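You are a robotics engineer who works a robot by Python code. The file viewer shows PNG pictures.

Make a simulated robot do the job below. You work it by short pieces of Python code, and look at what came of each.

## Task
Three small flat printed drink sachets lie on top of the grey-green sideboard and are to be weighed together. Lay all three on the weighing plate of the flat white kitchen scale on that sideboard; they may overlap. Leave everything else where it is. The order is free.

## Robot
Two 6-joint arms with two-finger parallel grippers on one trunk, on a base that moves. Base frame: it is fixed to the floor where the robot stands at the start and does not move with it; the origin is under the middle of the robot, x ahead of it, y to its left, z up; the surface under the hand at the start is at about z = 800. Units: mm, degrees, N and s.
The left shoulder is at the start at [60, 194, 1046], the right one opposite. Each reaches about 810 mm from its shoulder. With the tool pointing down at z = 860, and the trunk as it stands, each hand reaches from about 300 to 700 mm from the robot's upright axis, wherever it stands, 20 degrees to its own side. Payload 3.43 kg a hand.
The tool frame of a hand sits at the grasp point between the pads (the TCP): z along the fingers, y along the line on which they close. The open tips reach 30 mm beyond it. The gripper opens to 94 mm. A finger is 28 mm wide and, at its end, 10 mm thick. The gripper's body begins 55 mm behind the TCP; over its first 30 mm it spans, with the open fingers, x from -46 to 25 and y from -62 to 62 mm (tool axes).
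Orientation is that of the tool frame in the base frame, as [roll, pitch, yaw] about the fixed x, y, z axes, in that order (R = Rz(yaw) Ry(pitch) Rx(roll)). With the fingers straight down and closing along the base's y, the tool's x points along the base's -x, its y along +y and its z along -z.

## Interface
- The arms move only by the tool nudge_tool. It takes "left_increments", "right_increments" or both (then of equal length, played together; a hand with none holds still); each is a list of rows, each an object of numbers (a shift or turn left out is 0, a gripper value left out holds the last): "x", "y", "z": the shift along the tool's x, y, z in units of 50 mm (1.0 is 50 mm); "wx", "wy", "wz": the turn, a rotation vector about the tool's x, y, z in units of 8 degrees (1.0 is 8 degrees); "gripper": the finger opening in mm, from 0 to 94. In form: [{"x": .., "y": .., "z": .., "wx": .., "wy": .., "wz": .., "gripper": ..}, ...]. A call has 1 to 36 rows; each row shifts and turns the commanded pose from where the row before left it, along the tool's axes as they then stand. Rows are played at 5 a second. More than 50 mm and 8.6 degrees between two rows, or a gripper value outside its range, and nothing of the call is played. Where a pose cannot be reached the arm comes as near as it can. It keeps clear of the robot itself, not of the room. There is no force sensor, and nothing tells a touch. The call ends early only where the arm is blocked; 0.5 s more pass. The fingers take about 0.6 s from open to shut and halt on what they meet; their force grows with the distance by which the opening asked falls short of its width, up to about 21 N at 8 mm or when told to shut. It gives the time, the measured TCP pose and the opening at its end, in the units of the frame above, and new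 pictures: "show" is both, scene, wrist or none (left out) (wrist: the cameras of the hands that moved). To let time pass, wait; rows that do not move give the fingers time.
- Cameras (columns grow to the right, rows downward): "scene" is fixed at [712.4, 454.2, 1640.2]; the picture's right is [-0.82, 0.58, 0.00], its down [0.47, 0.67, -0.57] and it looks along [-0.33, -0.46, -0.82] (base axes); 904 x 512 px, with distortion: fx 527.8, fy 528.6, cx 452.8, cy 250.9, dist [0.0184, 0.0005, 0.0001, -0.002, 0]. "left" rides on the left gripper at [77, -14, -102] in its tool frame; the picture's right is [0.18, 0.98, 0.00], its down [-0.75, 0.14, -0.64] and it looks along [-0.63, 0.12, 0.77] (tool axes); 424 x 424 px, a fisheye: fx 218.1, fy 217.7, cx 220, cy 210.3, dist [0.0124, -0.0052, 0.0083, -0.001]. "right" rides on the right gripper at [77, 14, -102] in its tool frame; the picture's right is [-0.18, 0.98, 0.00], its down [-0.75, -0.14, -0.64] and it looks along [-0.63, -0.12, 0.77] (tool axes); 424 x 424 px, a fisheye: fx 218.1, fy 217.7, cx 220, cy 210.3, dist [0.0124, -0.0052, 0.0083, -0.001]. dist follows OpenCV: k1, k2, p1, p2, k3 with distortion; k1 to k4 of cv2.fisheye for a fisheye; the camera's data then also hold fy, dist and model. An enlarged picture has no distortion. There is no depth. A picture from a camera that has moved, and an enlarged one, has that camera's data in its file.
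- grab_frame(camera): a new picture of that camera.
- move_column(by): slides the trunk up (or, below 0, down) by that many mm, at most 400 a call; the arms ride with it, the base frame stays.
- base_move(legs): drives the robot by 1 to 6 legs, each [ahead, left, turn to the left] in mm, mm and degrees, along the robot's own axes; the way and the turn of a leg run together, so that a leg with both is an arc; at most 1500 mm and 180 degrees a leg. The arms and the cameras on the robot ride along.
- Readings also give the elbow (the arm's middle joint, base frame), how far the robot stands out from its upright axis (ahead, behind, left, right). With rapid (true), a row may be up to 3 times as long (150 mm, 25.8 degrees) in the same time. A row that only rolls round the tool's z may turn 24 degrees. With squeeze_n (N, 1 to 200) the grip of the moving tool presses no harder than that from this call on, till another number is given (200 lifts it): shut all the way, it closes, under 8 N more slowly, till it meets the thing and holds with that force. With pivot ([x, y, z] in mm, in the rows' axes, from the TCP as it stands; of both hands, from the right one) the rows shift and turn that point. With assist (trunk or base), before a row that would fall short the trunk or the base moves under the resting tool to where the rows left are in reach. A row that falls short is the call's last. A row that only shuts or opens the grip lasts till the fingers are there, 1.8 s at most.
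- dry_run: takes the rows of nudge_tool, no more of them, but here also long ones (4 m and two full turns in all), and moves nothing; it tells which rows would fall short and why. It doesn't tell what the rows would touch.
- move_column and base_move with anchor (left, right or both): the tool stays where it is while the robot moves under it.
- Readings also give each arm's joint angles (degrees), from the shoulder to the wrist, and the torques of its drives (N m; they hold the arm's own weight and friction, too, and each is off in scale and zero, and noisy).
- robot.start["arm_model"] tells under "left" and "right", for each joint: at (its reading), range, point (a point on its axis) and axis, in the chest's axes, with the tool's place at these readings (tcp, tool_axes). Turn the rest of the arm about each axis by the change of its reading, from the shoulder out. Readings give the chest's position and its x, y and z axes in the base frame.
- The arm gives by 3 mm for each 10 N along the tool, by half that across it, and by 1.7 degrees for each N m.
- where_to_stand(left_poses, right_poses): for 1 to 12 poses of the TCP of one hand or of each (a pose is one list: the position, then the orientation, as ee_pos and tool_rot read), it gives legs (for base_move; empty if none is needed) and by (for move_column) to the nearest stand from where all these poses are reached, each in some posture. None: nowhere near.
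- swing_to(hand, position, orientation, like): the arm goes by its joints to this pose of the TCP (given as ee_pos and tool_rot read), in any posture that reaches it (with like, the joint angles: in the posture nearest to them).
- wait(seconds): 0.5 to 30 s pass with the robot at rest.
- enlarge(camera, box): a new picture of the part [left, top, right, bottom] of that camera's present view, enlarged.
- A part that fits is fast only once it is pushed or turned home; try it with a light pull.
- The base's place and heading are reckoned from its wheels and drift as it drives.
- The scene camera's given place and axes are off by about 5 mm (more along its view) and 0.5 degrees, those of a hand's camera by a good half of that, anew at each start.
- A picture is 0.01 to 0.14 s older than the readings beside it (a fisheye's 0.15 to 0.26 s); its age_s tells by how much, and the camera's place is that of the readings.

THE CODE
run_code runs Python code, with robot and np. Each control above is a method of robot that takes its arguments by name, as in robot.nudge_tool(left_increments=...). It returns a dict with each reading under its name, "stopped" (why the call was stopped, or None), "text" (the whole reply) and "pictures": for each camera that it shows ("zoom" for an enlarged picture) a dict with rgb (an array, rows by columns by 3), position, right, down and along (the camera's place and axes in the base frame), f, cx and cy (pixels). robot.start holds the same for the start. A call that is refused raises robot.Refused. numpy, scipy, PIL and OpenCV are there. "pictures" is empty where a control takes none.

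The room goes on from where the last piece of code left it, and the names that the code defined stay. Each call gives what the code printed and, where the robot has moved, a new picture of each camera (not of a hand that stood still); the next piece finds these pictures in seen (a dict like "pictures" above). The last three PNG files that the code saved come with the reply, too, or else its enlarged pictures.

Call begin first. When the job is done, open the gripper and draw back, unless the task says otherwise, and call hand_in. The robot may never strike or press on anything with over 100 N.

Request:
begin()

```text
The code runs in /workdir/runs/start0.
time_s: 0.0
left_ee_pos: [400.9, 110.6, 1007.5]
left_tool_rot: [179.9, 0.1, -180.0]
left_width: 94.1
left_joint angles: [-21.8, 18.7, 0.0, 113.1, -22.1, 57.9, 35.2]
left_joint torques: [-4.74, -7.98, -0.45, -6.22, 0.09, -0.01, -0.08]
left_elbow: [187.6, 247.9, 1338.2]
right_ee_pos: [390.6, -147.1, 1058.7]
right_tool_rot: [-180.0, 0.0, -180.0]
right_width: 93.9
right_joint angles: [-19.8, 10.6, 0.0, 111.1, -20.5, 66.8, 29.4]
right_joint torques: [-3.45, -7.66, -0.39, -6.8, -0.01, 0.13, -0.01]
right_elbow: [146.5, -270.3, 1345.7]
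trunk travel left (down, up): [-475.0, 115.0]
robot x, y, heading: [0.3, 0.6, 0.1]
stands out: [455.0, 303.0, 355.0, 355.0]
chest position: [0.7, -0.4, 1045.6]
chest axes: [[1.0, 0.0, 0.0001], [0.0, 1.0, 0.0], [-0.0001, 0.0, 1.0]]
at 0 s; pictures: scene, right, left
```

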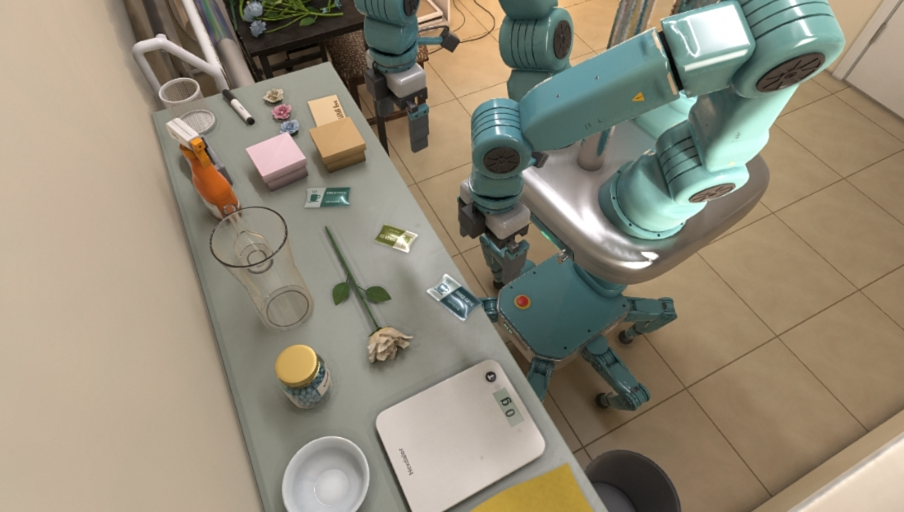

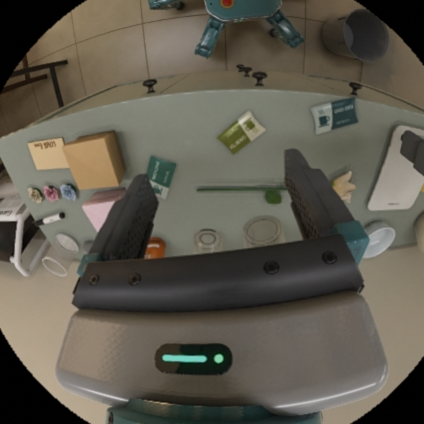

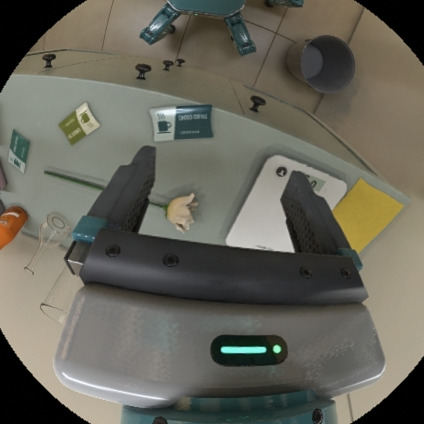

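```python
import pprint
s=robot.start
print(s.keys())
for k,v in s['pictures'].items():
    print(k,{a:b for a,b in v.items() if a!='rgb'})
pprint.pprint(s['arm_model'])
r=robot.enlarge(camera='scene',box=[280,160,520,340])
print(r['text'])
print({a:b for a,b in r['pictures']['zoom'].items() if a!='rgb'})
r=robot.enlarge(camera='scene',box=[360,340,600,512])
r=robot.enlarge(camera='scene',box=[130,50,400,230])
```

```text
dict_keys(['stopped', 'text', 'time_s', 'left_ee_pos', 'left_tool_rot', 'left_width', 'left_joint angles', 'left_joint torques', 'left_elbow', 'right_ee_pos', 'right_tool_rot', 'right_width', 'right_joint angles', 'right_joint torques', 'right_elbow', 'trunk travel left (down, up)', 'robot x, y, heading', 'stands out', 'chest position', 'chest axes', 'pictures', 'arm_model'])
scene {'position': array([ 712.4,  454.2, 1640.2]), 'right': array([-0.8178,  0.5754,  0.    ]), 'down': array([ 0.4734,  0.6729, -0.5684]), 'along': array([-0.3271, -0.4649, -0.8227]), 'f': 527.8, 'cx': 452.8, 'cy': 250.9, 'fy': 528.6, 'dist': array([ 0.0184,  0.0005,  0.0001, -0.002 ,  0.    ]), 'model': 'radial', 'age_s': 0.055}
right {'position': array([ 312., -133., 1161.]), 'right': array([1.852e-01, 9.827e-01, 7.000e-04]), 'down': array([ 0.7531, -0.1424,  0.6422]), 'along': array([ 0.6312, -0.1184, -0.7665]), 'f': 218.1, 'cx': 220.0, 'cy': 210.3, 'fy': 217.7, 'dist': array([ 0.0124, -0.0052,  0.0083, -0.001 ]), 'model': 'fisheye', 'age_s': 0.25}
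left {'position': array([ 324.4,   94.1, 1110.3]), 'right': array([-1.829e-01,  9.831e-01,  6.000e-04]), 'down': array([0.7535, 0.1397, 0.6424]), 'along': array([ 0.6315,  0.118 , -0.7664]), 'f': 218.1, 'cx': 220.0, 'cy': 210.3, 'fy': 217.7, 'dist': array([ 0.0124, -0.0052,  0.0083, -0.001 ]), 'model': 'fisheye', 'age_s': 0.218}
{'left': {'at': [-21.79, 18.72, 0.0, 113.13, -22.08, 57.87, 35.23],
          'axis': [[0.0001, 0.3429, 0.9394],
                   [0.3712, 0.8722, -0.3184],
                   [0.0, 0.0, 0.0],
                   [0.3712, 0.8722, -0.3184],
                   [-0.6917, 0.4886, 0.5319],
                   [0.5769, 0.8168, -0.0001],
                   [0.0001, 0.0001, 1.0]],
          'point': [[60.0, 140.8, -146.8],
                    [60.1, 194.4, 0.0],
                    [88.5, 214.7, 88.9],
                    [185.8, 246.8, 290.1],
                    [269.7, 203.6, 269.7],
                    [402.1, 110.1, 167.9],
                    [402.1, 110.1, 97.9]],
          'range': [[-129.0, 129.0],
                    [-84.0, 118.0],
                    [0.0, 0.0],
                    [2.0, 147.0],
                    [-164.0, 164.0],
                    [-115.0, 115.0],
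                    [-172.0, 172.0]],
          'slides': [False, False, False, False, False, False, False],
          'tcp': [402.1, 110.1, -37.1],
          'tool_axes': [[-1.0, 0.0001, 0.0001],
                        [0.0001, 1.0, -0.0001],
                        [-0.0001, -0.0001, -1.0]]},
 'right': {'at': [-19.85, 10.6, 0.0, 111.1, -20.54, 66.76, 29.44],
           'axis': [[-0.0001, 0.3429, -0.9394],
                    [-0.3395, 0.8836, 0.3225],
                    [0.0, 0.0, 0.0],
                    [-0.3395, 0.8836, 0.3225],
                    [0.8002, 0.4515, -0.3947],
                    [-0.4914, 0.871, 0.0002],
                    [-0.0002, 0.0001, -1.0]],
           'point': [[60.0, -140.8, -146.8],
                     [60.1, -194.4, 0.0],
                     [76.6, -221.0, 90.3],
                     [147.6, -269.9, 299.0],
                     [236.9, -233.6, 293.5],
                     [390.0, -147.2, 218.0],
                     [390.0, -147.1, 148.0]],
           'range': [[-129.0, 129.0],
                     [-84.0, 118.0],
                     [0.0, 0.0],
                     [2.0, 147.0],
                     [-164.0, 164.0],
                     [-115.0, 115.0],
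                     [-172.0, 172.0]],
           'slides': [False, False, False, False, False, False, False],
           'tcp': [390.0, -147.1, 13.0],
           'tool_axes': [[-1.0, 0.0001, 0.0002],
                         [0.0001, 1.0, 0.0001],
                         [-0.0002, 0.0001, -1.0]]}}
2.86 times; it has an f, cx and cy of its own
{'position': array([ 712.4,  454.2, 1640.2]), 'right': array([-0.8178,  0.5754,  0.    ]), 'down': array([ 0.4734,  0.6729, -0.5684]), 'along': array([-0.3271, -0.4649, -0.8227]), 'f': 1506.9, 'cx': 601.6, 'cy': 258.9, 'age_s': 0.055}
at 0 s; pictures: 002_zoom.png, 003_zoom.png, 004_zoom.png
```

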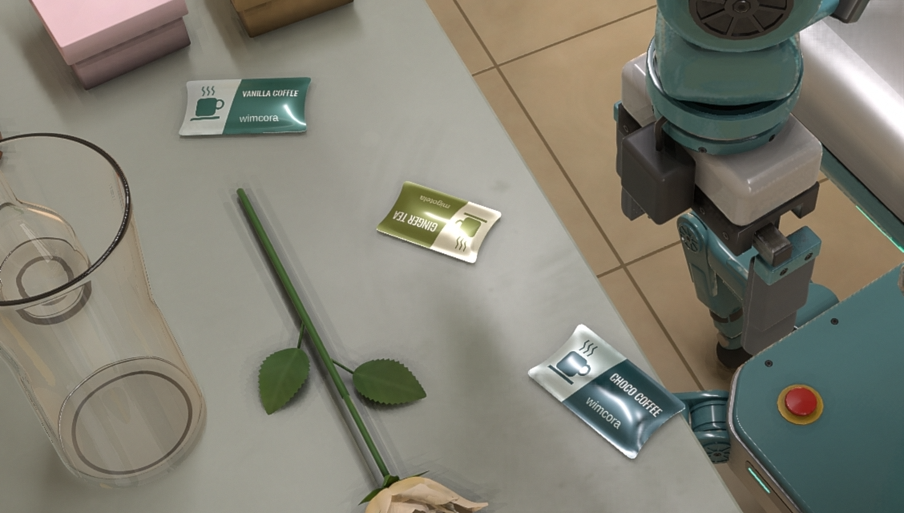

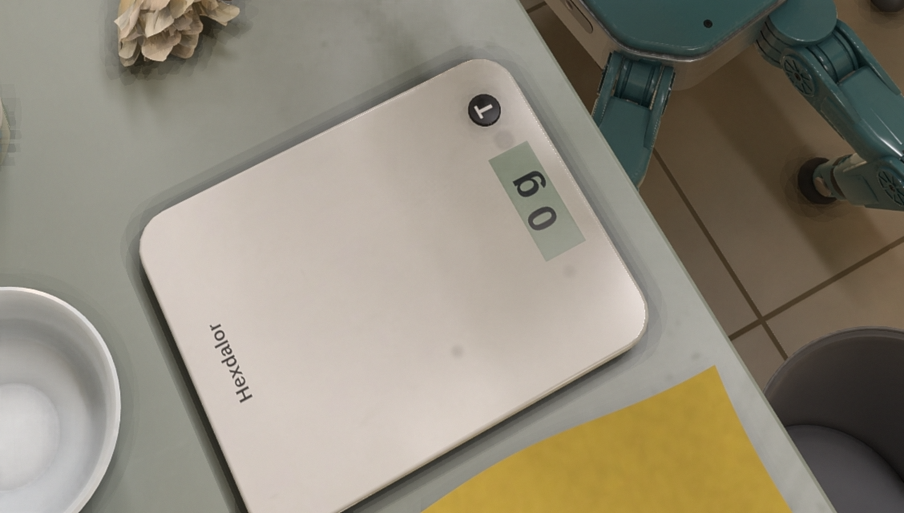

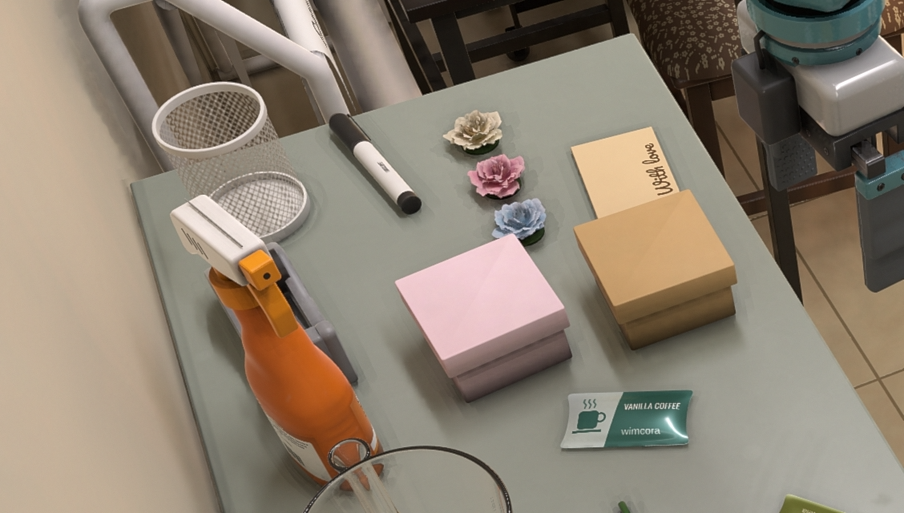

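```python
import cv2
from scipy.spatial.transform import Rotation as Rot
from PIL import Image
def ray(p,u,v):
    f=p['f']; fy=p.get('fy',f)
    K=np.array([[f,0,p['cx']],[0,fy,p['cy']],[0,0,1.]])
    pt=np.array([[[u,v]]],float)
    m=p.get('model')
    if m=='fisheye':
        xd=(u-p['cx'])/f; yd=(v-p['cy'])/fy
        td=np.hypot(xd,yd); k=p['dist']; t=td
        for i in range(20):
            t=td/(1+k[0]*t**2+k[1]*t**4+k[2]*t**6+k[3]*t**8)
        s=np.sin(t)/max(td,1e-9)
        d=np.array([xd*s,yd*s,np.cos(t)])
    elif m=='radial':
        x,y=cv2.undistortPoints(pt,K,np.array(p['dist']))[0,0]; d=np.array([x,y,1])
    else:
        d=np.array([(u-p['cx'])/f,(v-p['cy'])/fy,1])
    w=d[0]*np.array(p['right'])+d[1]*np.array(p['down'])+d[2]*np.array(p['along'])
    return np.array(p['position'],float),w/np.linalg.norm(w)
def onz(p,u,v,z):
    o,d=ray(p,u,v); return o+d*(z-o[2])/d[2]
def proj(p,P):
    q=np.array(P,float)-p['position']; c=np.array([q@p['right'],q@p['down'],q@p['along']])
    f=p['f']; fy=p.get('fy',f); m=p.get('model')
    if m=='fisheye':
        r=np.hypot(c[0],c[1]); t=np.arctan2(r,c[2]); k=p['dist']
        td=t*(1+k[0]*t**2+k[1]*t**4+k[2]*t**6+k[3]*t**8)
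        return np.array([p['cx']+f*td*c[0]/r,p['cy']+fy*td*c[1]/r])
    if m=='radial':
        K=np.array([[f,0,p['cx']],[0,fy,p['cy']],[0,0,1.]])
        return cv2.projectPoints(c.reshape(1,1,3),np.zeros(3),np.zeros(3),K,np.array(p['dist']))[0][0,0]
    return np.array([p['cx']+f*c[0]/c[2],p['cy']+fy*c[1]/c[2]])
def tri(rays):
    A=np.zeros((3,3));b=np.zeros(3)
    for o,d in rays:
        M=np.eye(3)-np.outer(d,d);A+=M;b+=M@o
    P=np.linalg.solve(A,b)
    return P,[round(float(np.linalg.norm(np.cross(P-o,d))),1) for o,d in rays]
np.set_printoptions(precision=1,suppress=True)
Z={}
Z['s']=robot.enlarge(camera='scene',box=[280,160,520,340])['pictures']['zoom']
Z['l']=robot.enlarge(camera='left',box=[40,70,230,190])['pictures']['zoom']
Z['r']=robot.enlarge(camera='right',box=[130,80,380,220])['pictures']['zoom']
for k in Z: print({a:b for a,b in Z[k].items() if a!='rgb'},Z[k]['rgb'].shape)
```

```text
{'position': array([ 712.4,  454.2, 1640.2]), 'right': array([-0.8,  0.6,  0. ]), 'down': array([ 0.5,  0.7, -0.6]), 'along': array([-0.3, -0.5, -0.8]), 'f': 1506.9, 'cx': 601.6, 'cy': 258.9, 'age_s': 0.055} (513, 904, 3)
{'position': array([ 324.4,   94.1, 1110.3]), 'right': array([-0.2,  1. ,  0. ]), 'down': array([0.8, 0.1, 0.6]), 'along': array([ 0.6,  0.1, -0.8]), 'f': 310.1, 'cx': 407.4, 'cy': 385.4, 'age_s': 0.218} (424, 424, 3)
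{'position': array([ 312., -133., 1161.]), 'right': array([0.2, 1. , 0. ]), 'down': array([ 0.8, -0.1,  0.6]), 'along': array([ 0.6, -0.1, -0.8]), 'f': 273.3, 'cx': 136.5, 'cy': 321.6, 'age_s': 0.25} (424, 424, 3)
at 0 s; pictures: 005_zoom.png, 006_zoom.png, 007_zoom.png
```

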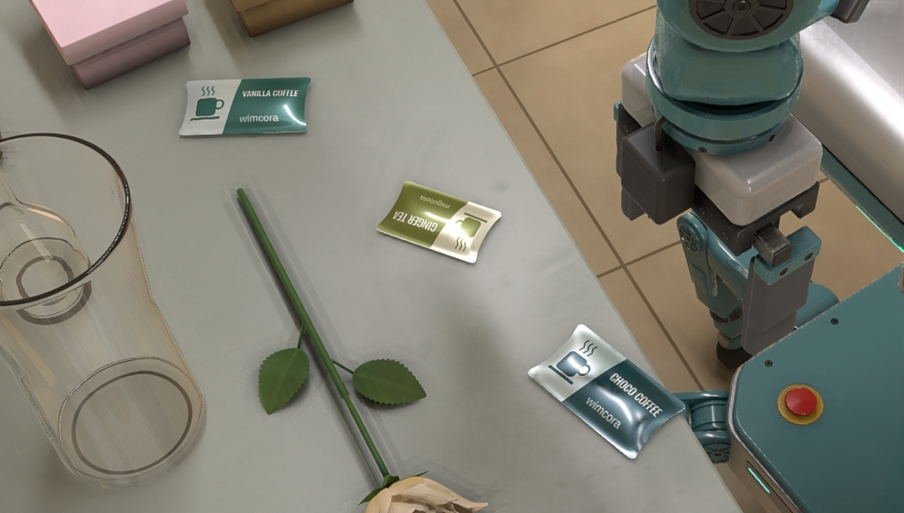

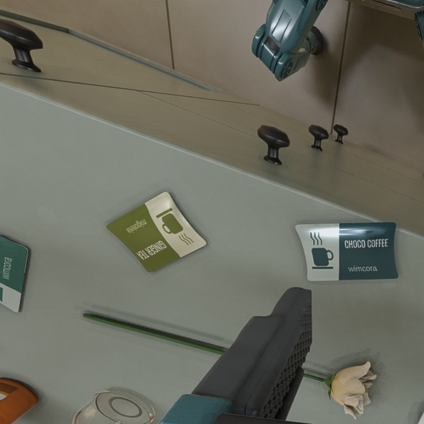

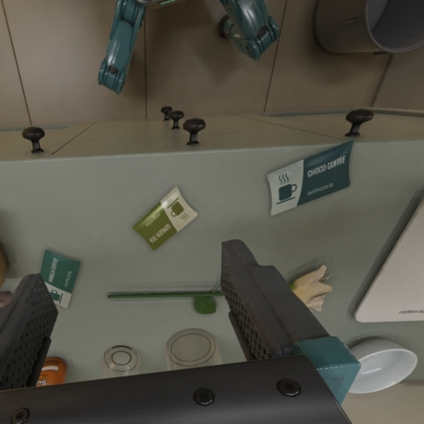

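```python
C={
'choco':[dict(s=(582,324),l=(295,224),r=(267,174)),dict(s=(686,406),l=(397,223),r=(353,140)),dict(s=(634,459),l=(398,279),r=(350,185)),dict(s=(528,373),l=(308,281),r=(271,215))],
'ginger':[dict(s=(405,181),l=(106,227),r=(132,228)),dict(s=(502,213),l=(168,191),r=(177,186)),dict(s=(473,264),l=(207,244),r=(198,214)),dict(s=(376,230),l=(149,273),r=(155,250))],
'vanilla':[dict(s=(311,78),r=(45,249)),dict(s=(307,132),r=(81,261),l=(30,246)),dict(s=(179,135),r=(67,308),l=(21,312)),dict(s=(186,81))],
}
for n,cs in C.items():
    print(n)
    for c in cs:
        if len(c)>1: print('  ',tri([ray(Z[k],*c[k]) for k in c]), [onz(Z[k],*c[k],800) for k in c])
        else: print('  ',[onz(Z[k],*c[k],800) for k in c])
P=robot.start['pictures']
for nm,uv in dict(sc1=(493,358),sc2=(548,447),sc3=(374,418),sc4=(420,512),T=(491,377),e1=(330,62),e2=(608,511),e3=(152,115),vase=(287,308),vtop=(248,238),rose=(388,344),stem=(326,227),jar=(310,392),box=(345,165),pink=(288,185)).items():
    print(nm,onz(P['scene'],*uv,800))
```

```text
choco
   (array([414.6,   7.4, 791.3]), [2.4, 3.8, 1.9]) [array([418.9,  14.6, 800. ]), array([410.5,   6.4, 800. ]), array([413.5,   5.7, 800. ])]
   (array([396.3,  99. , 792.2]), [0.9, 2.3, 1.8]) [array([399.8, 103.1, 800. ]), array([392.8,  97.4, 800. ]), array([396. ,  95.4, 800. ])]
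   (array([446.5, 109.6, 792.7]), [1.8, 2.6, 1.3]) [array([448.8, 114.5, 800. ]), array([443.4, 106.8, 800. ]), array([444.7, 106.3, 800. ])]
   (array([466.1,  18.4, 792.5]), [2.6, 3.3, 1.4]) [array([468.5,  25.2, 800. ]), array([462.2,  17. , 800. ]), array([464.2,  16.4, 800. ])]
ginger
   (array([ 449.1, -165.3,  791.8]), [4.0, 4.3, 1.4]) [array([ 453.1, -154.5,  800. ]), array([ 444.6, -163.4,  800. ]), array([ 447.5, -164.4,  800. ])]
   (array([ 407.9, -100.6,  791.5]), [2.9, 3.9, 1.4]) [array([412.5, -91.9, 800. ]), array([404.1, -99.2, 800. ]), array([ 406.8, -100.4,  800. ])]
   (array([447.7, -76.5, 791.1]), [3.3, 4.2, 1.4]) [array([451.9, -67.2, 800. ]), array([443.3, -76. , 800. ]), array([445.3, -76.8, 800. ])]
   (array([ 487.5, -139.6,  792.2]), [4.0, 4.7, 1.1]) [array([ 491.2, -129.5,  800. ]), array([ 482.9, -139.3,  800. ]), array([ 484.4, -138.6,  800. ])]
vanilla
   (array([ 457.4, -293.5,  785.9]), [3.6, 3.6]) [array([ 460.5, -277.1,  800. ]), array([ 454.2, -290.7,  800. ])]
   (array([ 483.6, -249. ,  788.5]), [4.9, 3.1, 4.4]) [array([ 487.8, -233.3,  800. ]), array([ 481.4, -246.7,  800. ]), array([ 475.9, -241.3,  800. ])]
   (array([ 562.1, -298.2,  790.9]), [4.8, 3.0, 3.3]) [array([ 564.4, -283.8,  800. ]), array([ 559.1, -296.3,  800. ]), array([ 554.3, -290.8,  800. ])]
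   [array([ 537.3, -327.6,  800. ])]
sc1 [449.4 199.  800. ]
sc2 [468.9 363.  800. ]
sc3 [665.1 170.5 800. ]
sc4 [678.7 325.  800. ]
T [472.6 223.7 800. ]
e1 [ 297.5 -680.   800. ]
e2 [456.6 479.6 800. ]
e3 [ 729.1 -736.6  800. ]
vase [693.1 -90.  800. ]
vtop [ 688.6 -276.4  800. ]
rose [581.6  74.4 800. ]
stem [ 551.7 -213.2  800. ]
jar [728.8  73.8 800. ]
box [ 439.5 -340.8  800. ]
pink [ 565.4 -358.5  800. ]
at 0 s; pictures: none, as the robot has not moved
```

```python
state={'r':robot.start}
def pose(h,r=None):
    r=r or state['r']
    return np.array(r[h+'_ee_pos'],float),Rot.from_euler('xyz',r[h+'_tool_rot'],degrees=True)
def down(yaw,tilt=0):
    # yaw: turn about base z from the start orientation
    return Rot.from_euler('z',yaw,degrees=True)*Rot.from_euler('xyz',[180,0,180],degrees=True)*Rot.from_euler('y',tilt,degrees=True)
cmd={h:pose(h) for h in('left','right')}
def rows_to(p0,R0,p1,R1,step=25,astep=6,grip=None):
    p1=np.array(p1,float)
    rv=(R0.inv()*R1).as_rotvec()
    n=int(max(1,np.ceil(np.linalg.norm(p1-p0)/step),np.ceil(np.degrees(np.linalg.norm(rv))/astep)))
    rows=[];R=R0
    for i in range(n):
        d=R.inv().apply((p1-p0)/n)/50; w=np.degrees(rv/n)/8
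        row=dict(x=float(d[0]),y=float(d[1]),z=float(d[2]),wx=float(w[0]),wy=float(w[1]),wz=float(w[2]))
        if grip is not None: row['gripper']=grip
        rows.append(row); R=R*Rot.from_rotvec(rv/n)
    return rows
def rep(r,h):
    print(h,'t',r['time_s'],'pos',r[h+'_ee_pos'],'rot',r[h+'_tool_rot'],'w',r[h+'_width'],'stopped',r['stopped'])
    print('   q',r[h+'_joint angles'],'tau',r[h+'_joint torques'])
def go(h,p,R=None,step=25,astep=6,grip=None,show=None,dry=False,quiet=False,**kw):
    p0,R0=cmd[h]
    if R is None: R=R0
    rows=rows_to(p0,R0,p,R,step,astep,grip)
    if dry:
        r=robot.dry_run(**{h+'_increments':rows}); print(r['text']); return r
    if show: kw['show']=show
    r=robot.nudge_tool(**{h+'_increments':rows},**kw)
    state['r']=r
    cmd[h]=(np.array(p,float),R)
    if r['stopped']: 
        print('STOPPED',r['text']); cmd[h]=pose(h)
    if not quiet: rep(r,h)
    return r
go('left',[431,58,920],down(-78.7),dry=True)
r=go('left',[431,58,920],down(-78.7))
print(r['text'])
```

```text
every row is in reach
left t 3.4 pos [430.8, 58.1, 921.1] rot [-179.9, 0.0, 101.0] w 94.1 stopped None
   q [-22.7, 35.4, 0.0, 109.6, -26.0, 46.2, -36.2] tau [-6.22, -10.6, -0.51, -5.34, 0.14, 0.02, -0.13]
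time_s: 3.4
left_ee_pos: [430.8, 58.1, 921.1]
left_tool_rot: [-179.9, 0.0, 101.0]
left_width: 94.1
left_joint angles: [-22.7, 35.4, 0.0, 109.6, -26.0, 46.2, -36.2]
left_joint torques: [-6.22, -10.6, -0.51, -5.34, 0.14, 0.02, -0.13]
left_elbow: [259.8, 197.9, 1298.6]
right_ee_pos: [390.5, -147.0, 1058.8]
right_tool_rot: [-180.0, 0.0, -180.0]
right_width: 93.9
right_joint angles: [-19.9, 10.6, 0.0, 111.1, -20.5, 66.8, 29.4]
right_joint torques: [-3.47, -7.65, -0.4, -6.58, -0.03, 0.12, -0.04]
right_elbow: [146.5, -270.3, 1345.7]
left joints allow a turn about the tool's z of: [130.0, -200.0]
trunk travel left (down, up): [-475.0, 115.0]
robot x, y, heading: [0.3, 0.6, 0.1]
stands out: [496.0, 303.0, 355.0, 355.0]
chest position: [0.7, -0.3, 1045.6]
chest axes: [[1.0, 0.0, 0.0001], [0.0, 1.0, -0.0001], [-0.0001, 0.0001, 1.0]]
at 3 s; pictures: scene, left
```

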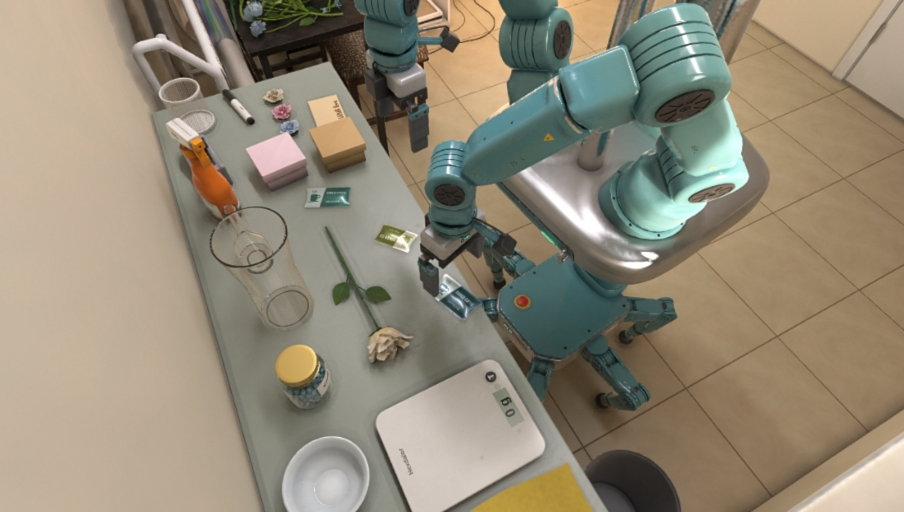

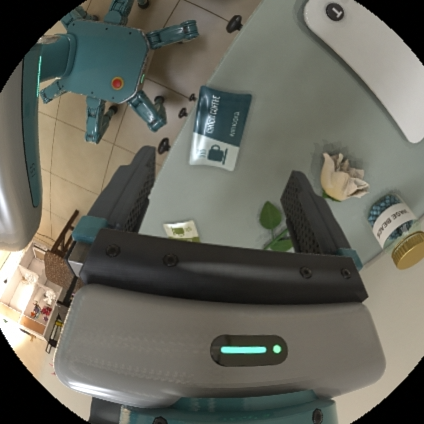

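```python
Z['l1']=robot.enlarge(camera='left',box=[170,70,280,180])['pictures']['zoom']
r=go('left',[431,58,865])
robot.wait(seconds=0.5)
Z['l2']=robot.enlarge(camera='left',box=[160,75,290,205])['pictures']['zoom']
Z['r2']=robot.enlarge(camera='right',box=[290,70,380,160])['pictures']['zoom']
for k in ['l1','l2','r2']: print({a:b for a,b in Z[k].items() if a!='rgb'},Z[k]['rgb'].shape)
```

```text
left t 4.3 pos [430.9, 55.6, 866.6] rot [-179.9, -0.1, 101.2] w 94.1 stopped None
   q [-20.5, 42.1, 0.0, 111.5, -31.3, 38.1, -31.5] tau [-5.97, -11.37, -0.89, -3.99, -0.05, -0.08, -0.08]
{'position': array([ 402.8,  130.2, 1024.5]), 'right': array([ 0.9,  0.4, -0. ]), 'down': array([ 0.3, -0.7,  0.6]), 'along': array([ 0.2, -0.6, -0.8]), 'f': 673.9, 'cx': 192.5, 'cy': 518.3, 'age_s': 0.231} (424, 424, 3)
{'position': array([401.5, 127.5, 968.3]), 'right': array([ 0.9,  0.4, -0. ]), 'down': array([ 0.3, -0.7,  0.6]), 'along': array([ 0.2, -0.6, -0.8]), 'f': 590.9, 'cx': 194.6, 'cy': 438.1, 'age_s': 0.232} (424, 424, 3)
{'position': array([ 312.4, -133. , 1160.9]), 'right': array([0.2, 1. , 0. ]), 'down': array([ 0.8, -0.1,  0.6]), 'along': array([ 0.6, -0.1, -0.8]), 'f': 569.8, 'cx': -192.9, 'cy': 551.9, 'age_s': 0.231} (424, 424, 3)
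at 5 s; pictures: scene, left, 011_zoom.png, 014_zoom.png, 015_zoom.png
```

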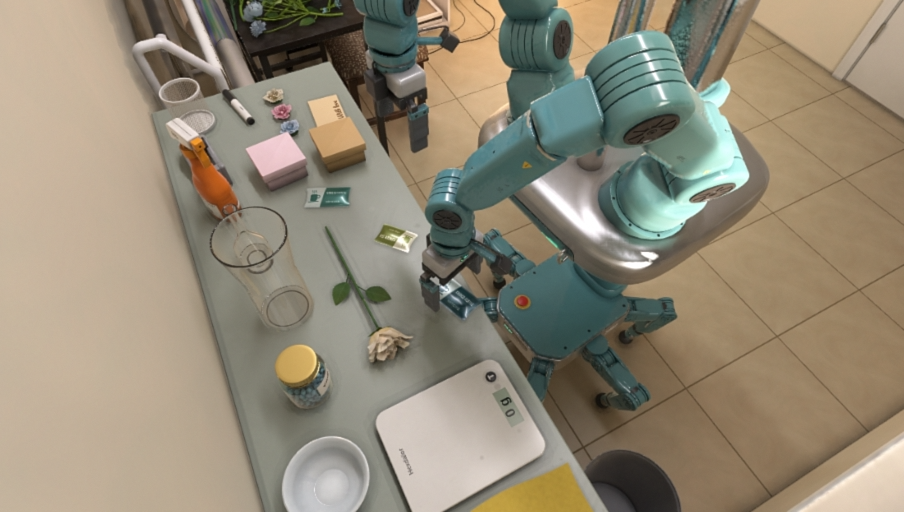

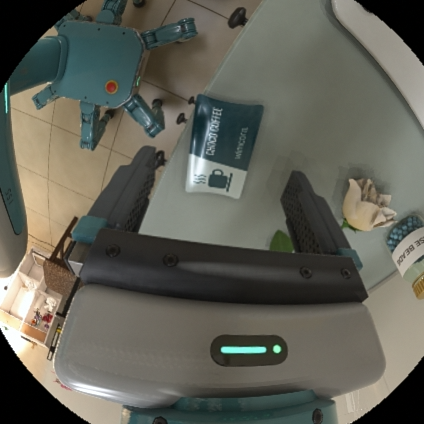

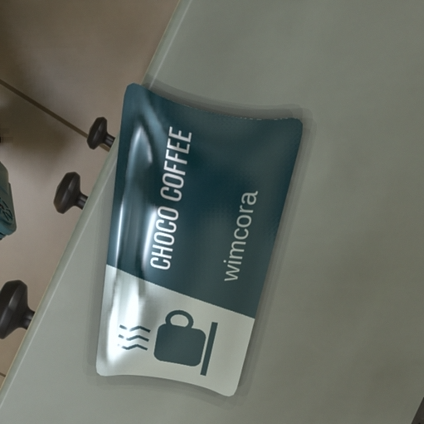

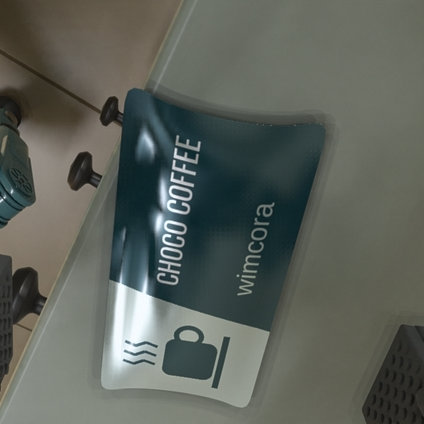

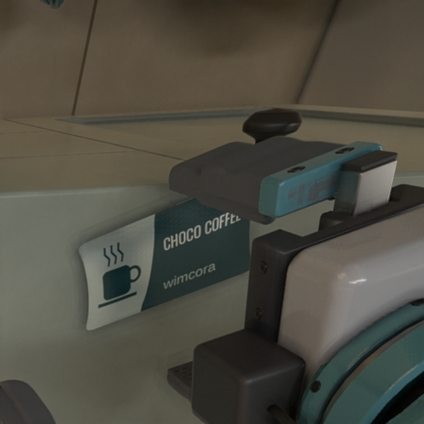

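```python
ch=[dict(s=(582,324),l=(295,224),r=(267,174),l1=(95,375),l2=(100,389),r2=(77,244)),
dict(s=(686,406),l=(397,223),r=(353,140),l1=(127,82),l2=(127,86)),
dict(s=(634,459),l=(398,279),r=(350,185),l1=(304,120),l2=(327,125)),
dict(s=(528,373),l=(308,281),r=(271,215),l1=(235,398),l2=(250,409),r2=(87,332))]
for c in ch:
    print(tri([ray(Z[k],*c[k]) for k in c if k[0]=='l']),tri([ray(Z[k],*c[k]) for k in c if k[0]!='s']))
    print('     ',[onz(Z[k],*c[k],792) for k in c])
r=robot.wait(seconds=0.5);rep(r,'left');print(r['chest position'])
```

```text
(array([413.2,   4.7, 797.5]), [2.1, 0.1, 2.0]) (array([413.3,   5.4, 799. ]), [2.4, 0.8, 0.1, 1.7, 0.7])
      [array([416.1,  10.4, 792. ]), array([412.8,   4.2, 792. ]), array([415.7,   8.8, 792. ]), array([413.5,   1.6, 792. ]), array([415.4,  -0.6, 792. ]), array([415.7,   7.5, 792. ])]
(array([395.1,  96.4, 793.9]), [1.4, 0.4, 1.4]) (array([395.3,  96.8, 797.5]), [2.0, 1.2, 0.4, 1.1])
      [array([396.9,  99.7, 792. ]), array([394.5,  97.5, 792. ]), array([397.9, 100.5, 792. ]), array([395.4,  96.3, 792. ]), array([395.5,  94.7, 792. ])]
(array([448.1, 106.5, 790.2]), [1.1, 0.2, 1.0]) (array([445.8, 107.1, 798. ]), [1.5, 0.6, 1.0, 1.0])
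      [array([446.3, 111.2, 792. ]), array([446.5, 107.1, 792. ]), array([447.6, 111.6, 792. ]), array([447.9, 106.8, 792. ]), array([448.3, 106. , 792. ])]
(array([465.5,  15.8, 797.9]), [2.2, 0.5, 2.0]) (array([465.1,  16.5, 799.3]), [2.4, 0.6, 0.4, 1.8, 1.0])
      [array([466.2,  21.1, 792. ]), array([465.7,  15. , 792. ]), array([467.6,  19.7, 792. ]), array([467.3,  12.3, 792. ]), array([469.9,  11.4, 792. ]), array([469.3,  19.5, 792. ])]
left t 5.3 pos [430.9, 55.8, 867.1] rot [-179.9, -0.1, 101.2] w 94.1 stopped None
   q [-20.5, 42.0, 0.0, 111.5, -31.4, 38.1, -31.5] tau [-5.91, -11.32, -0.87, -4.71, 0.1, 0.02, -0.13]
[0.3, 0.2, 1046.0]
at 5 s; pictures: scene
```

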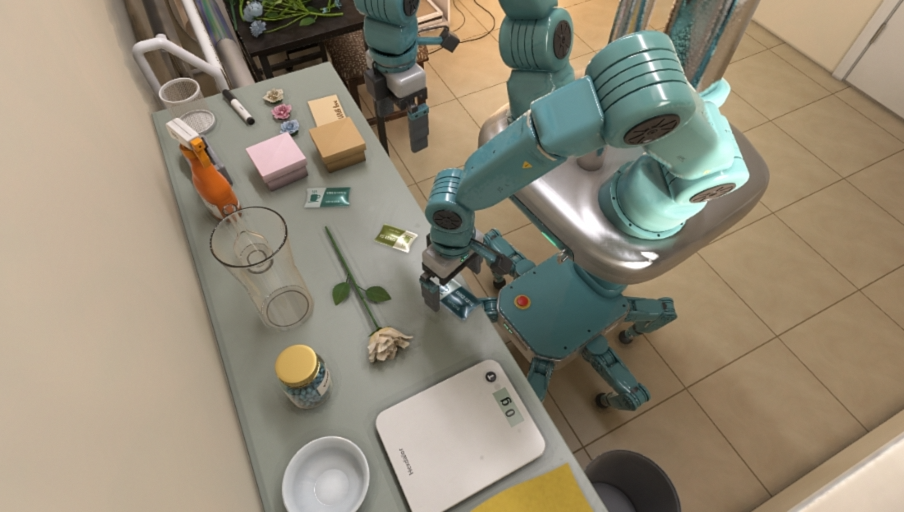

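```python
r=go('left',[430,58,843],down(-78.5),step=10,grip=76)
r=robot.wait(seconds=0.5);rep(r,'left')
Z['l3']=robot.enlarge(camera='left',box=[110,70,330,290])['pictures']['zoom']
Z['s3']=robot.enlarge(camera='scene',box=[390,250,510,340])['pictures']['zoom']
Z['r3']=robot.enlarge(camera='right',box=[295,75,375,155])['pictures']['zoom']
```

```text
left t 6.3 pos [429.4, 56.0, 845.0] rot [-179.9, -0.2, 101.7] w 76.2 stopped None
   q [-19.4, 44.9, 0.0, 111.9, -34.1, 35.2, -28.7] tau [-5.9, -11.45, -0.35, -4.07, 0.08, -0.16, -0.12]
left t 6.8 pos [429.3, 56.0, 845.3] rot [-179.9, -0.1, 101.7] w 76.2 stopped None
   q [-19.5, 44.8, 0.0, 111.9, -34.1, 35.2, -28.7] tau [-6.01, -11.98, -0.69, -4.13, 0.11, 0.02, -0.17]
at 7 s; pictures: scene, left, 021_zoom.png, 022_zoom.png, 023_zoom.png
```

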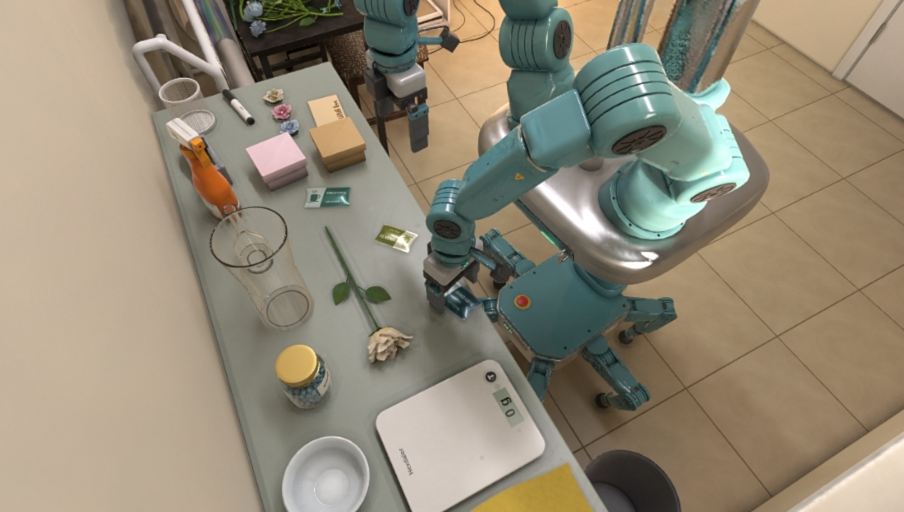

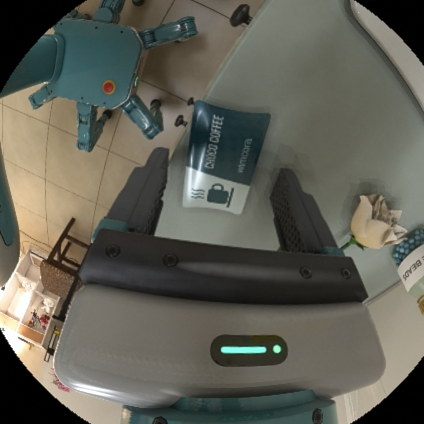

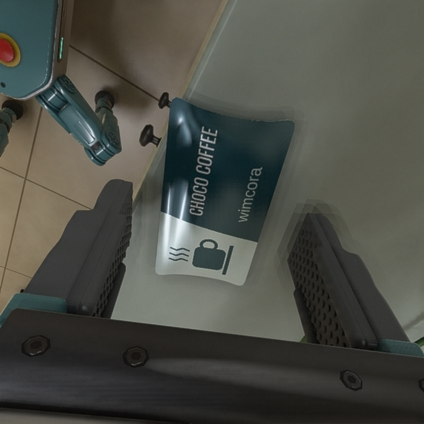

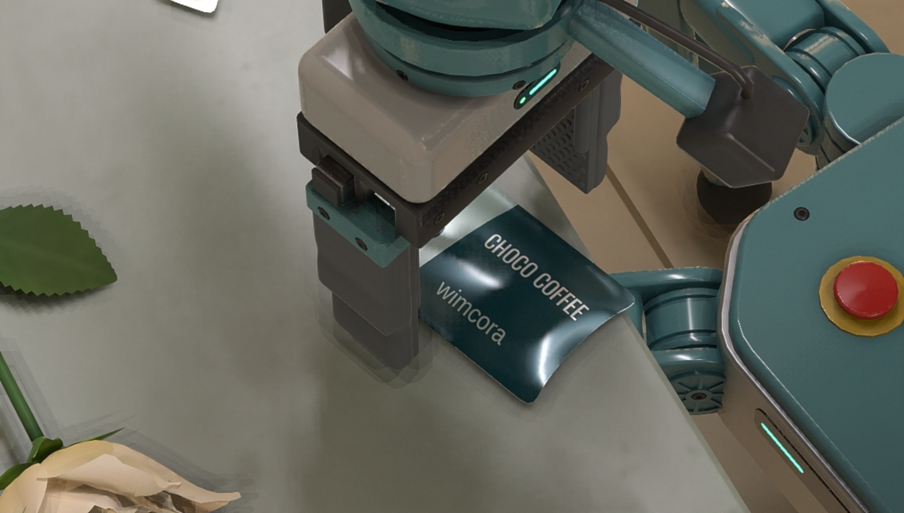

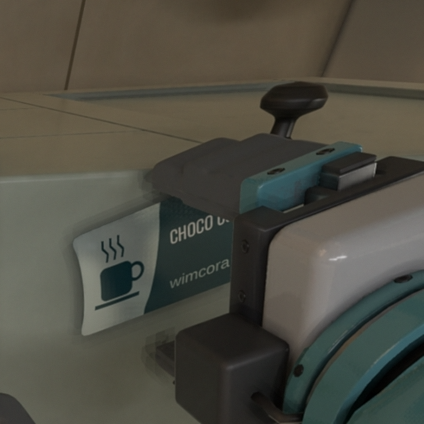

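```python
def probe(h,zmin,dz=1.5,thr=1.6):
    p,R=cmd[h]; p=p.copy()
    off0=None; log=[]
    while p[2]-dz>=zmin:
        p[2]-=dz
        r=go(h,p,R,quiet=True)
        m=np.array(r[h+'_ee_pos']); off=m[2]-p[2]
        log.append((p[2],m[2],off))
        print(round(p[2],1),m,'off %.1f'%off,r[h+'_tool_rot'],r[h+'_joint torques'])
        if off0 is None: off0=off
        off0=min(off0,off)
        if off-off0>thr or r['stopped']: break
    return log
log=probe('left',824)
Z['l4']=robot.enlarge(camera='left',box=[110,70,330,290])['pictures']['zoom']
Z['s4']=robot.enlarge(camera='scene',box=[390,250,510,340])['pictures']['zoom']
```

```text
841.5 [430.8  57.8 842.7] off 1.2 [-179.9, -0.1, 101.7] [-5.45, -11.04, -1.0, -4.47, 0.0, -0.18, -0.14]
840.0 [430.1  58.5 841.7] off 1.7 [-179.9, -0.1, 101.7] [-5.69, -11.01, -0.73, -3.93, 0.02, -0.17, -0.05]
838.5 [430.4  58.  842.2] off 3.7 [-179.9, -0.1, 101.7] [-5.53, -10.98, -0.62, -4.32, -0.04, -0.16, -0.15]
at 8 s; pictures: scene, left, 028_zoom.png, 029_zoom.png
```

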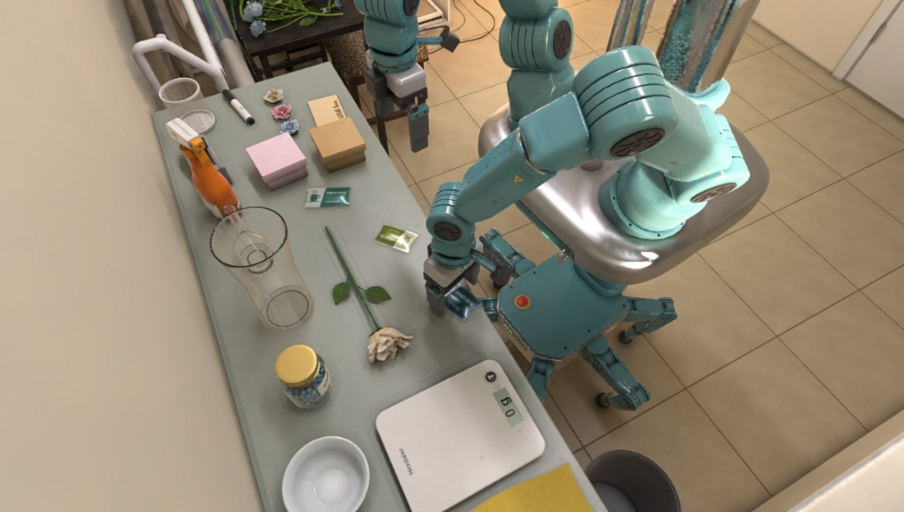

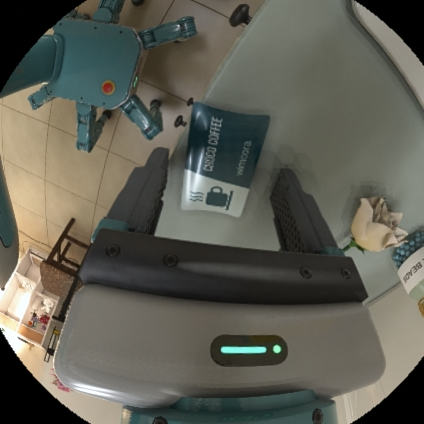

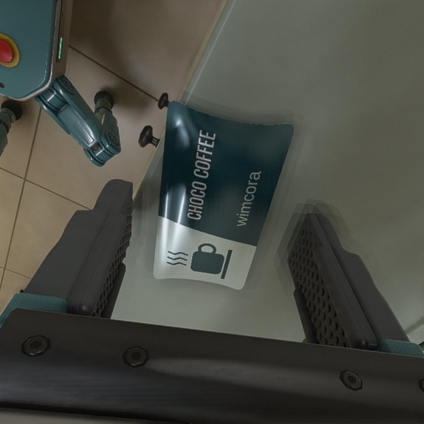

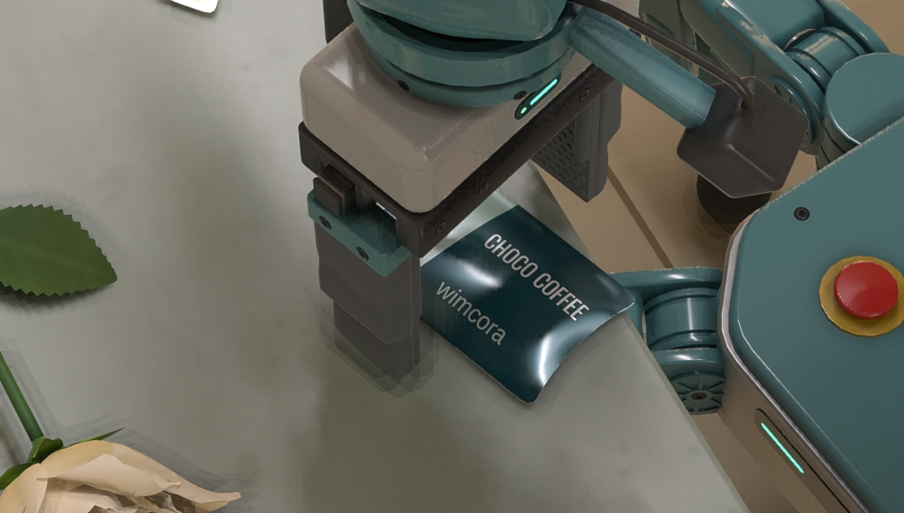

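```python
def probe(h,zmin,dz=1.5,offmax=4.5,dtau=2.0):
    p,R=cmd[h]; p=p.copy()
    log=[];t0=None
    while p[2]-dz>=zmin:
        p[2]-=dz
        r=go(h,p,R,quiet=True)
        m=np.array(r[h+'_ee_pos']); off=m[2]-p[2]; t=np.array(r[h+'_joint torques'])
        log.append((p[2],m[2],off))
        print(round(p[2],1),m,'off %.1f'%off,r[h+'_tool_rot'],r[h+'_joint torques'])
        if t0 is None: t0=t
        if off>offmax or (t[1]-t0[1])>dtau or r['stopped']: break
    return log
log=probe('left',820)
Z['l4']=robot.enlarge(camera='left',box=[110,70,330,290])['pictures']['zoom']
Z['s4']=robot.enlarge(camera='scene',box=[390,250,510,340])['pictures']['zoom']
```

```text
837.0 [430.5  57.4 837.9] off 0.9 [-179.9, -0.1, 101.7] [-5.7, -11.21, -0.64, -4.56, -0.01, -0.12, -0.11]
835.5 [429.8  56.7 837.7] off 2.2 [-179.9, -0.1, 101.7] [-6.38, -11.0, -0.63, -3.83, -0.05, -0.15, -0.09]
834.0 [430.4  58.5 835.5] off 1.5 [-179.9, -0.1, 101.7] [-5.73, -11.97, -0.75, -3.67, 0.03, -0.12, -0.2]
832.5 [430.9  57.8 834.7] off 2.2 [-179.9, -0.1, 101.7] [-5.96, -11.13, -0.63, -4.33, -0.02, -0.12, -0.1]
831.0 [430.4  57.4 831.3] off 0.3 [-179.9, -0.2, 101.7] [-5.63, -11.08, -0.38, -4.25, 0.02, -0.14, -0.13]
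829.5 [430.4  58.8 830.2] off 0.7 [-179.9, -0.1, 101.7] [-6.02, -11.22, -0.96, -4.11, 0.05, -0.1, -0.06]
828.0 [430.8  57.7 829.9] off 1.9 [-179.9, -0.1, 101.7] [-5.93, -11.63, -0.7, -3.61, -0.07, -0.16, -0.07]
826.5 [430.8  57.7 829.8] off 3.3 [180.0, -0.1, 101.7] [-5.11, -9.16, -0.58, -3.24, 0.18, -0.17, -0.16]
at 12 s; pictures: scene, left, 039_zoom.png, 040_zoom.png
```

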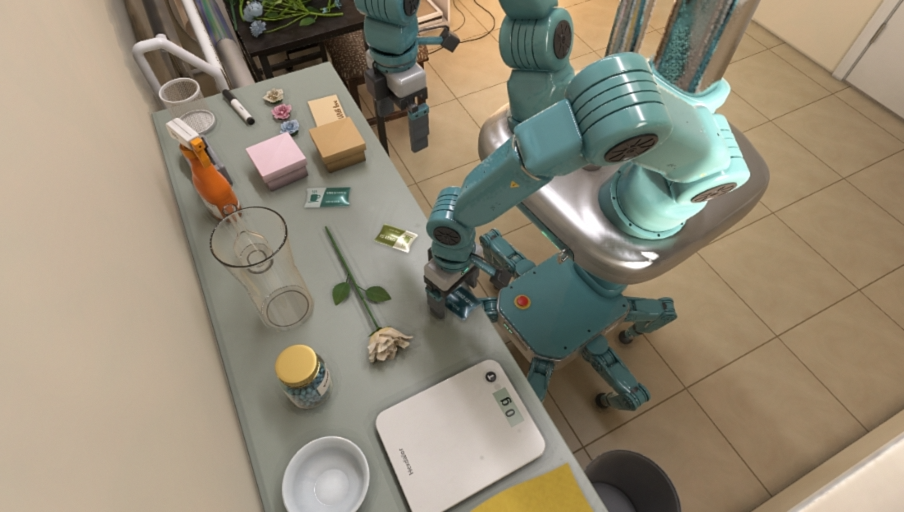

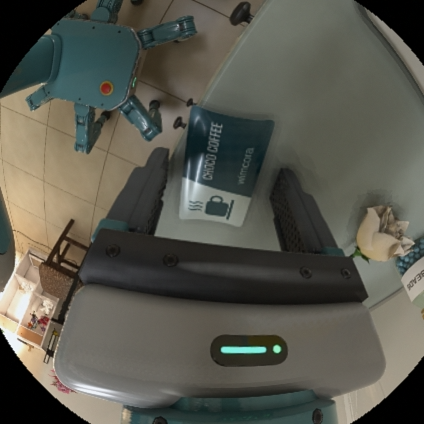

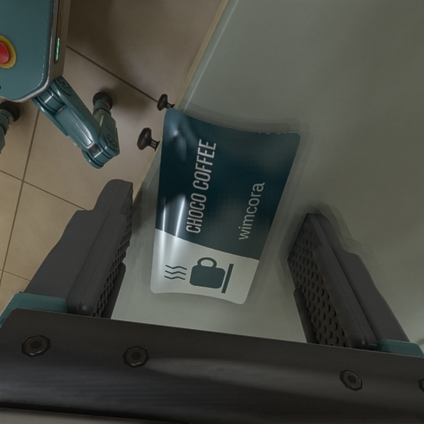

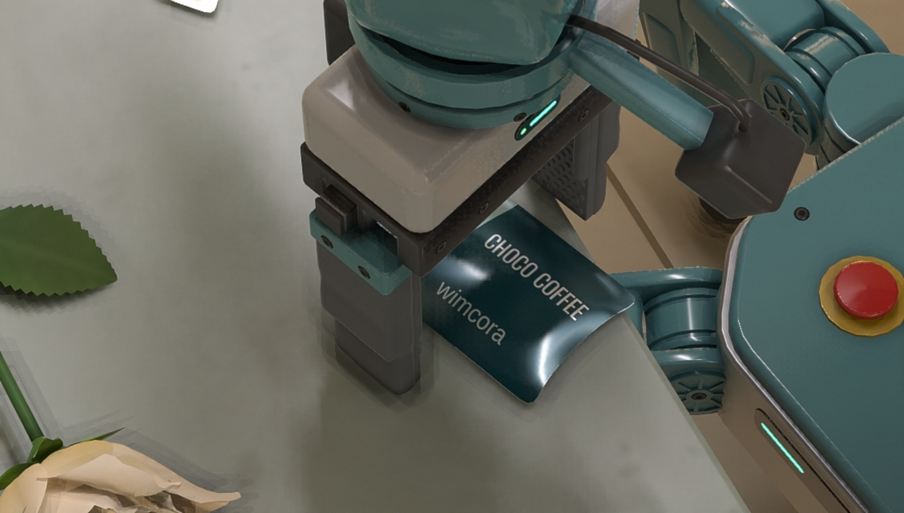

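```python
r=go('left',[430,58,831.3])
r=robot.wait(seconds=0.5);rep(r,'left')
```

```text
left t 12.8 pos [430.7, 58.7, 833.2] rot [180.0, -0.1, 101.7] w 76.0 stopped None
   q [-18.8, 46.4, 0.0, 111.9, -35.8, 33.7, -27.5] tau [-5.79, -11.14, -0.42, -4.29, 0.13, 0.07, -0.17]
left t 13.3 pos [431.0, 58.6, 832.8] rot [-179.9, -0.1, 101.7] w 76.0 stopped None
   q [-18.7, 46.5, 0.0, 111.8, -35.7, 33.7, -27.5] tau [-5.6, -11.31, -0.69, -4.22, 0.16, 0.01, -0.14]
at 13 s; pictures: scene
```

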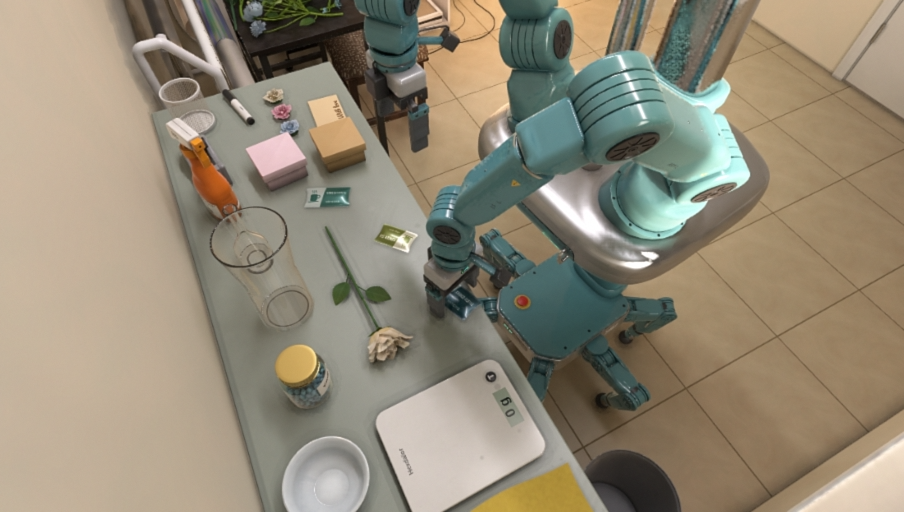

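```python
r=go('left',[430,57.5,828.8])
def grip(h,w,n=1,**kw):
    r=robot.nudge_tool(**{h+'_increments':[dict(gripper=w)]*n},**kw); state['r']=r; rep(r,h); return r
if r['left_ee_pos'][2]<831.6:
    r=grip('left',0,squeeze_n=6)
    r=robot.wait(seconds=0.7);rep(r,'left')
Z['l4']=robot.enlarge(camera='left',box=[110,70,330,290])['pictures']['zoom']
Z['s4']=robot.enlarge(camera='scene',box=[390,250,510,340])['pictures']['zoom']
```

```text
left t 13.7 pos [430.6, 56.4, 830.5] rot [-179.9, -0.1, 101.7] w 76.0 stopped None
   q [-18.7, 46.9, 0.0, 111.8, -36.0, 33.5, -27.1] tau [-6.55, -11.17, -0.53, -3.79, 0.0, -0.12, -0.12]
left t 15.9 pos [430.6, 56.3, 830.5] rot [-179.9, -0.2, 101.7] w 51.6 stopped None
   q [-18.8, 46.9, 0.0, 111.8, -36.0, 33.5, -27.2] tau [-6.04, -11.55, -0.59, -4.08, 0.04, -0.06, -0.09]
left t 16.6 pos [430.6, 56.3, 830.5] rot [-179.9, -0.2, 101.7] w 51.6 stopped None
   q [-18.8, 46.9, 0.0, 111.8, -36.0, 33.5, -27.2] tau [-6.4, -11.46, -0.7, -4.07, 0.11, -0.01, -0.13]
at 17 s; pictures: scene, left, 048_zoom.png, 049_zoom.png
```

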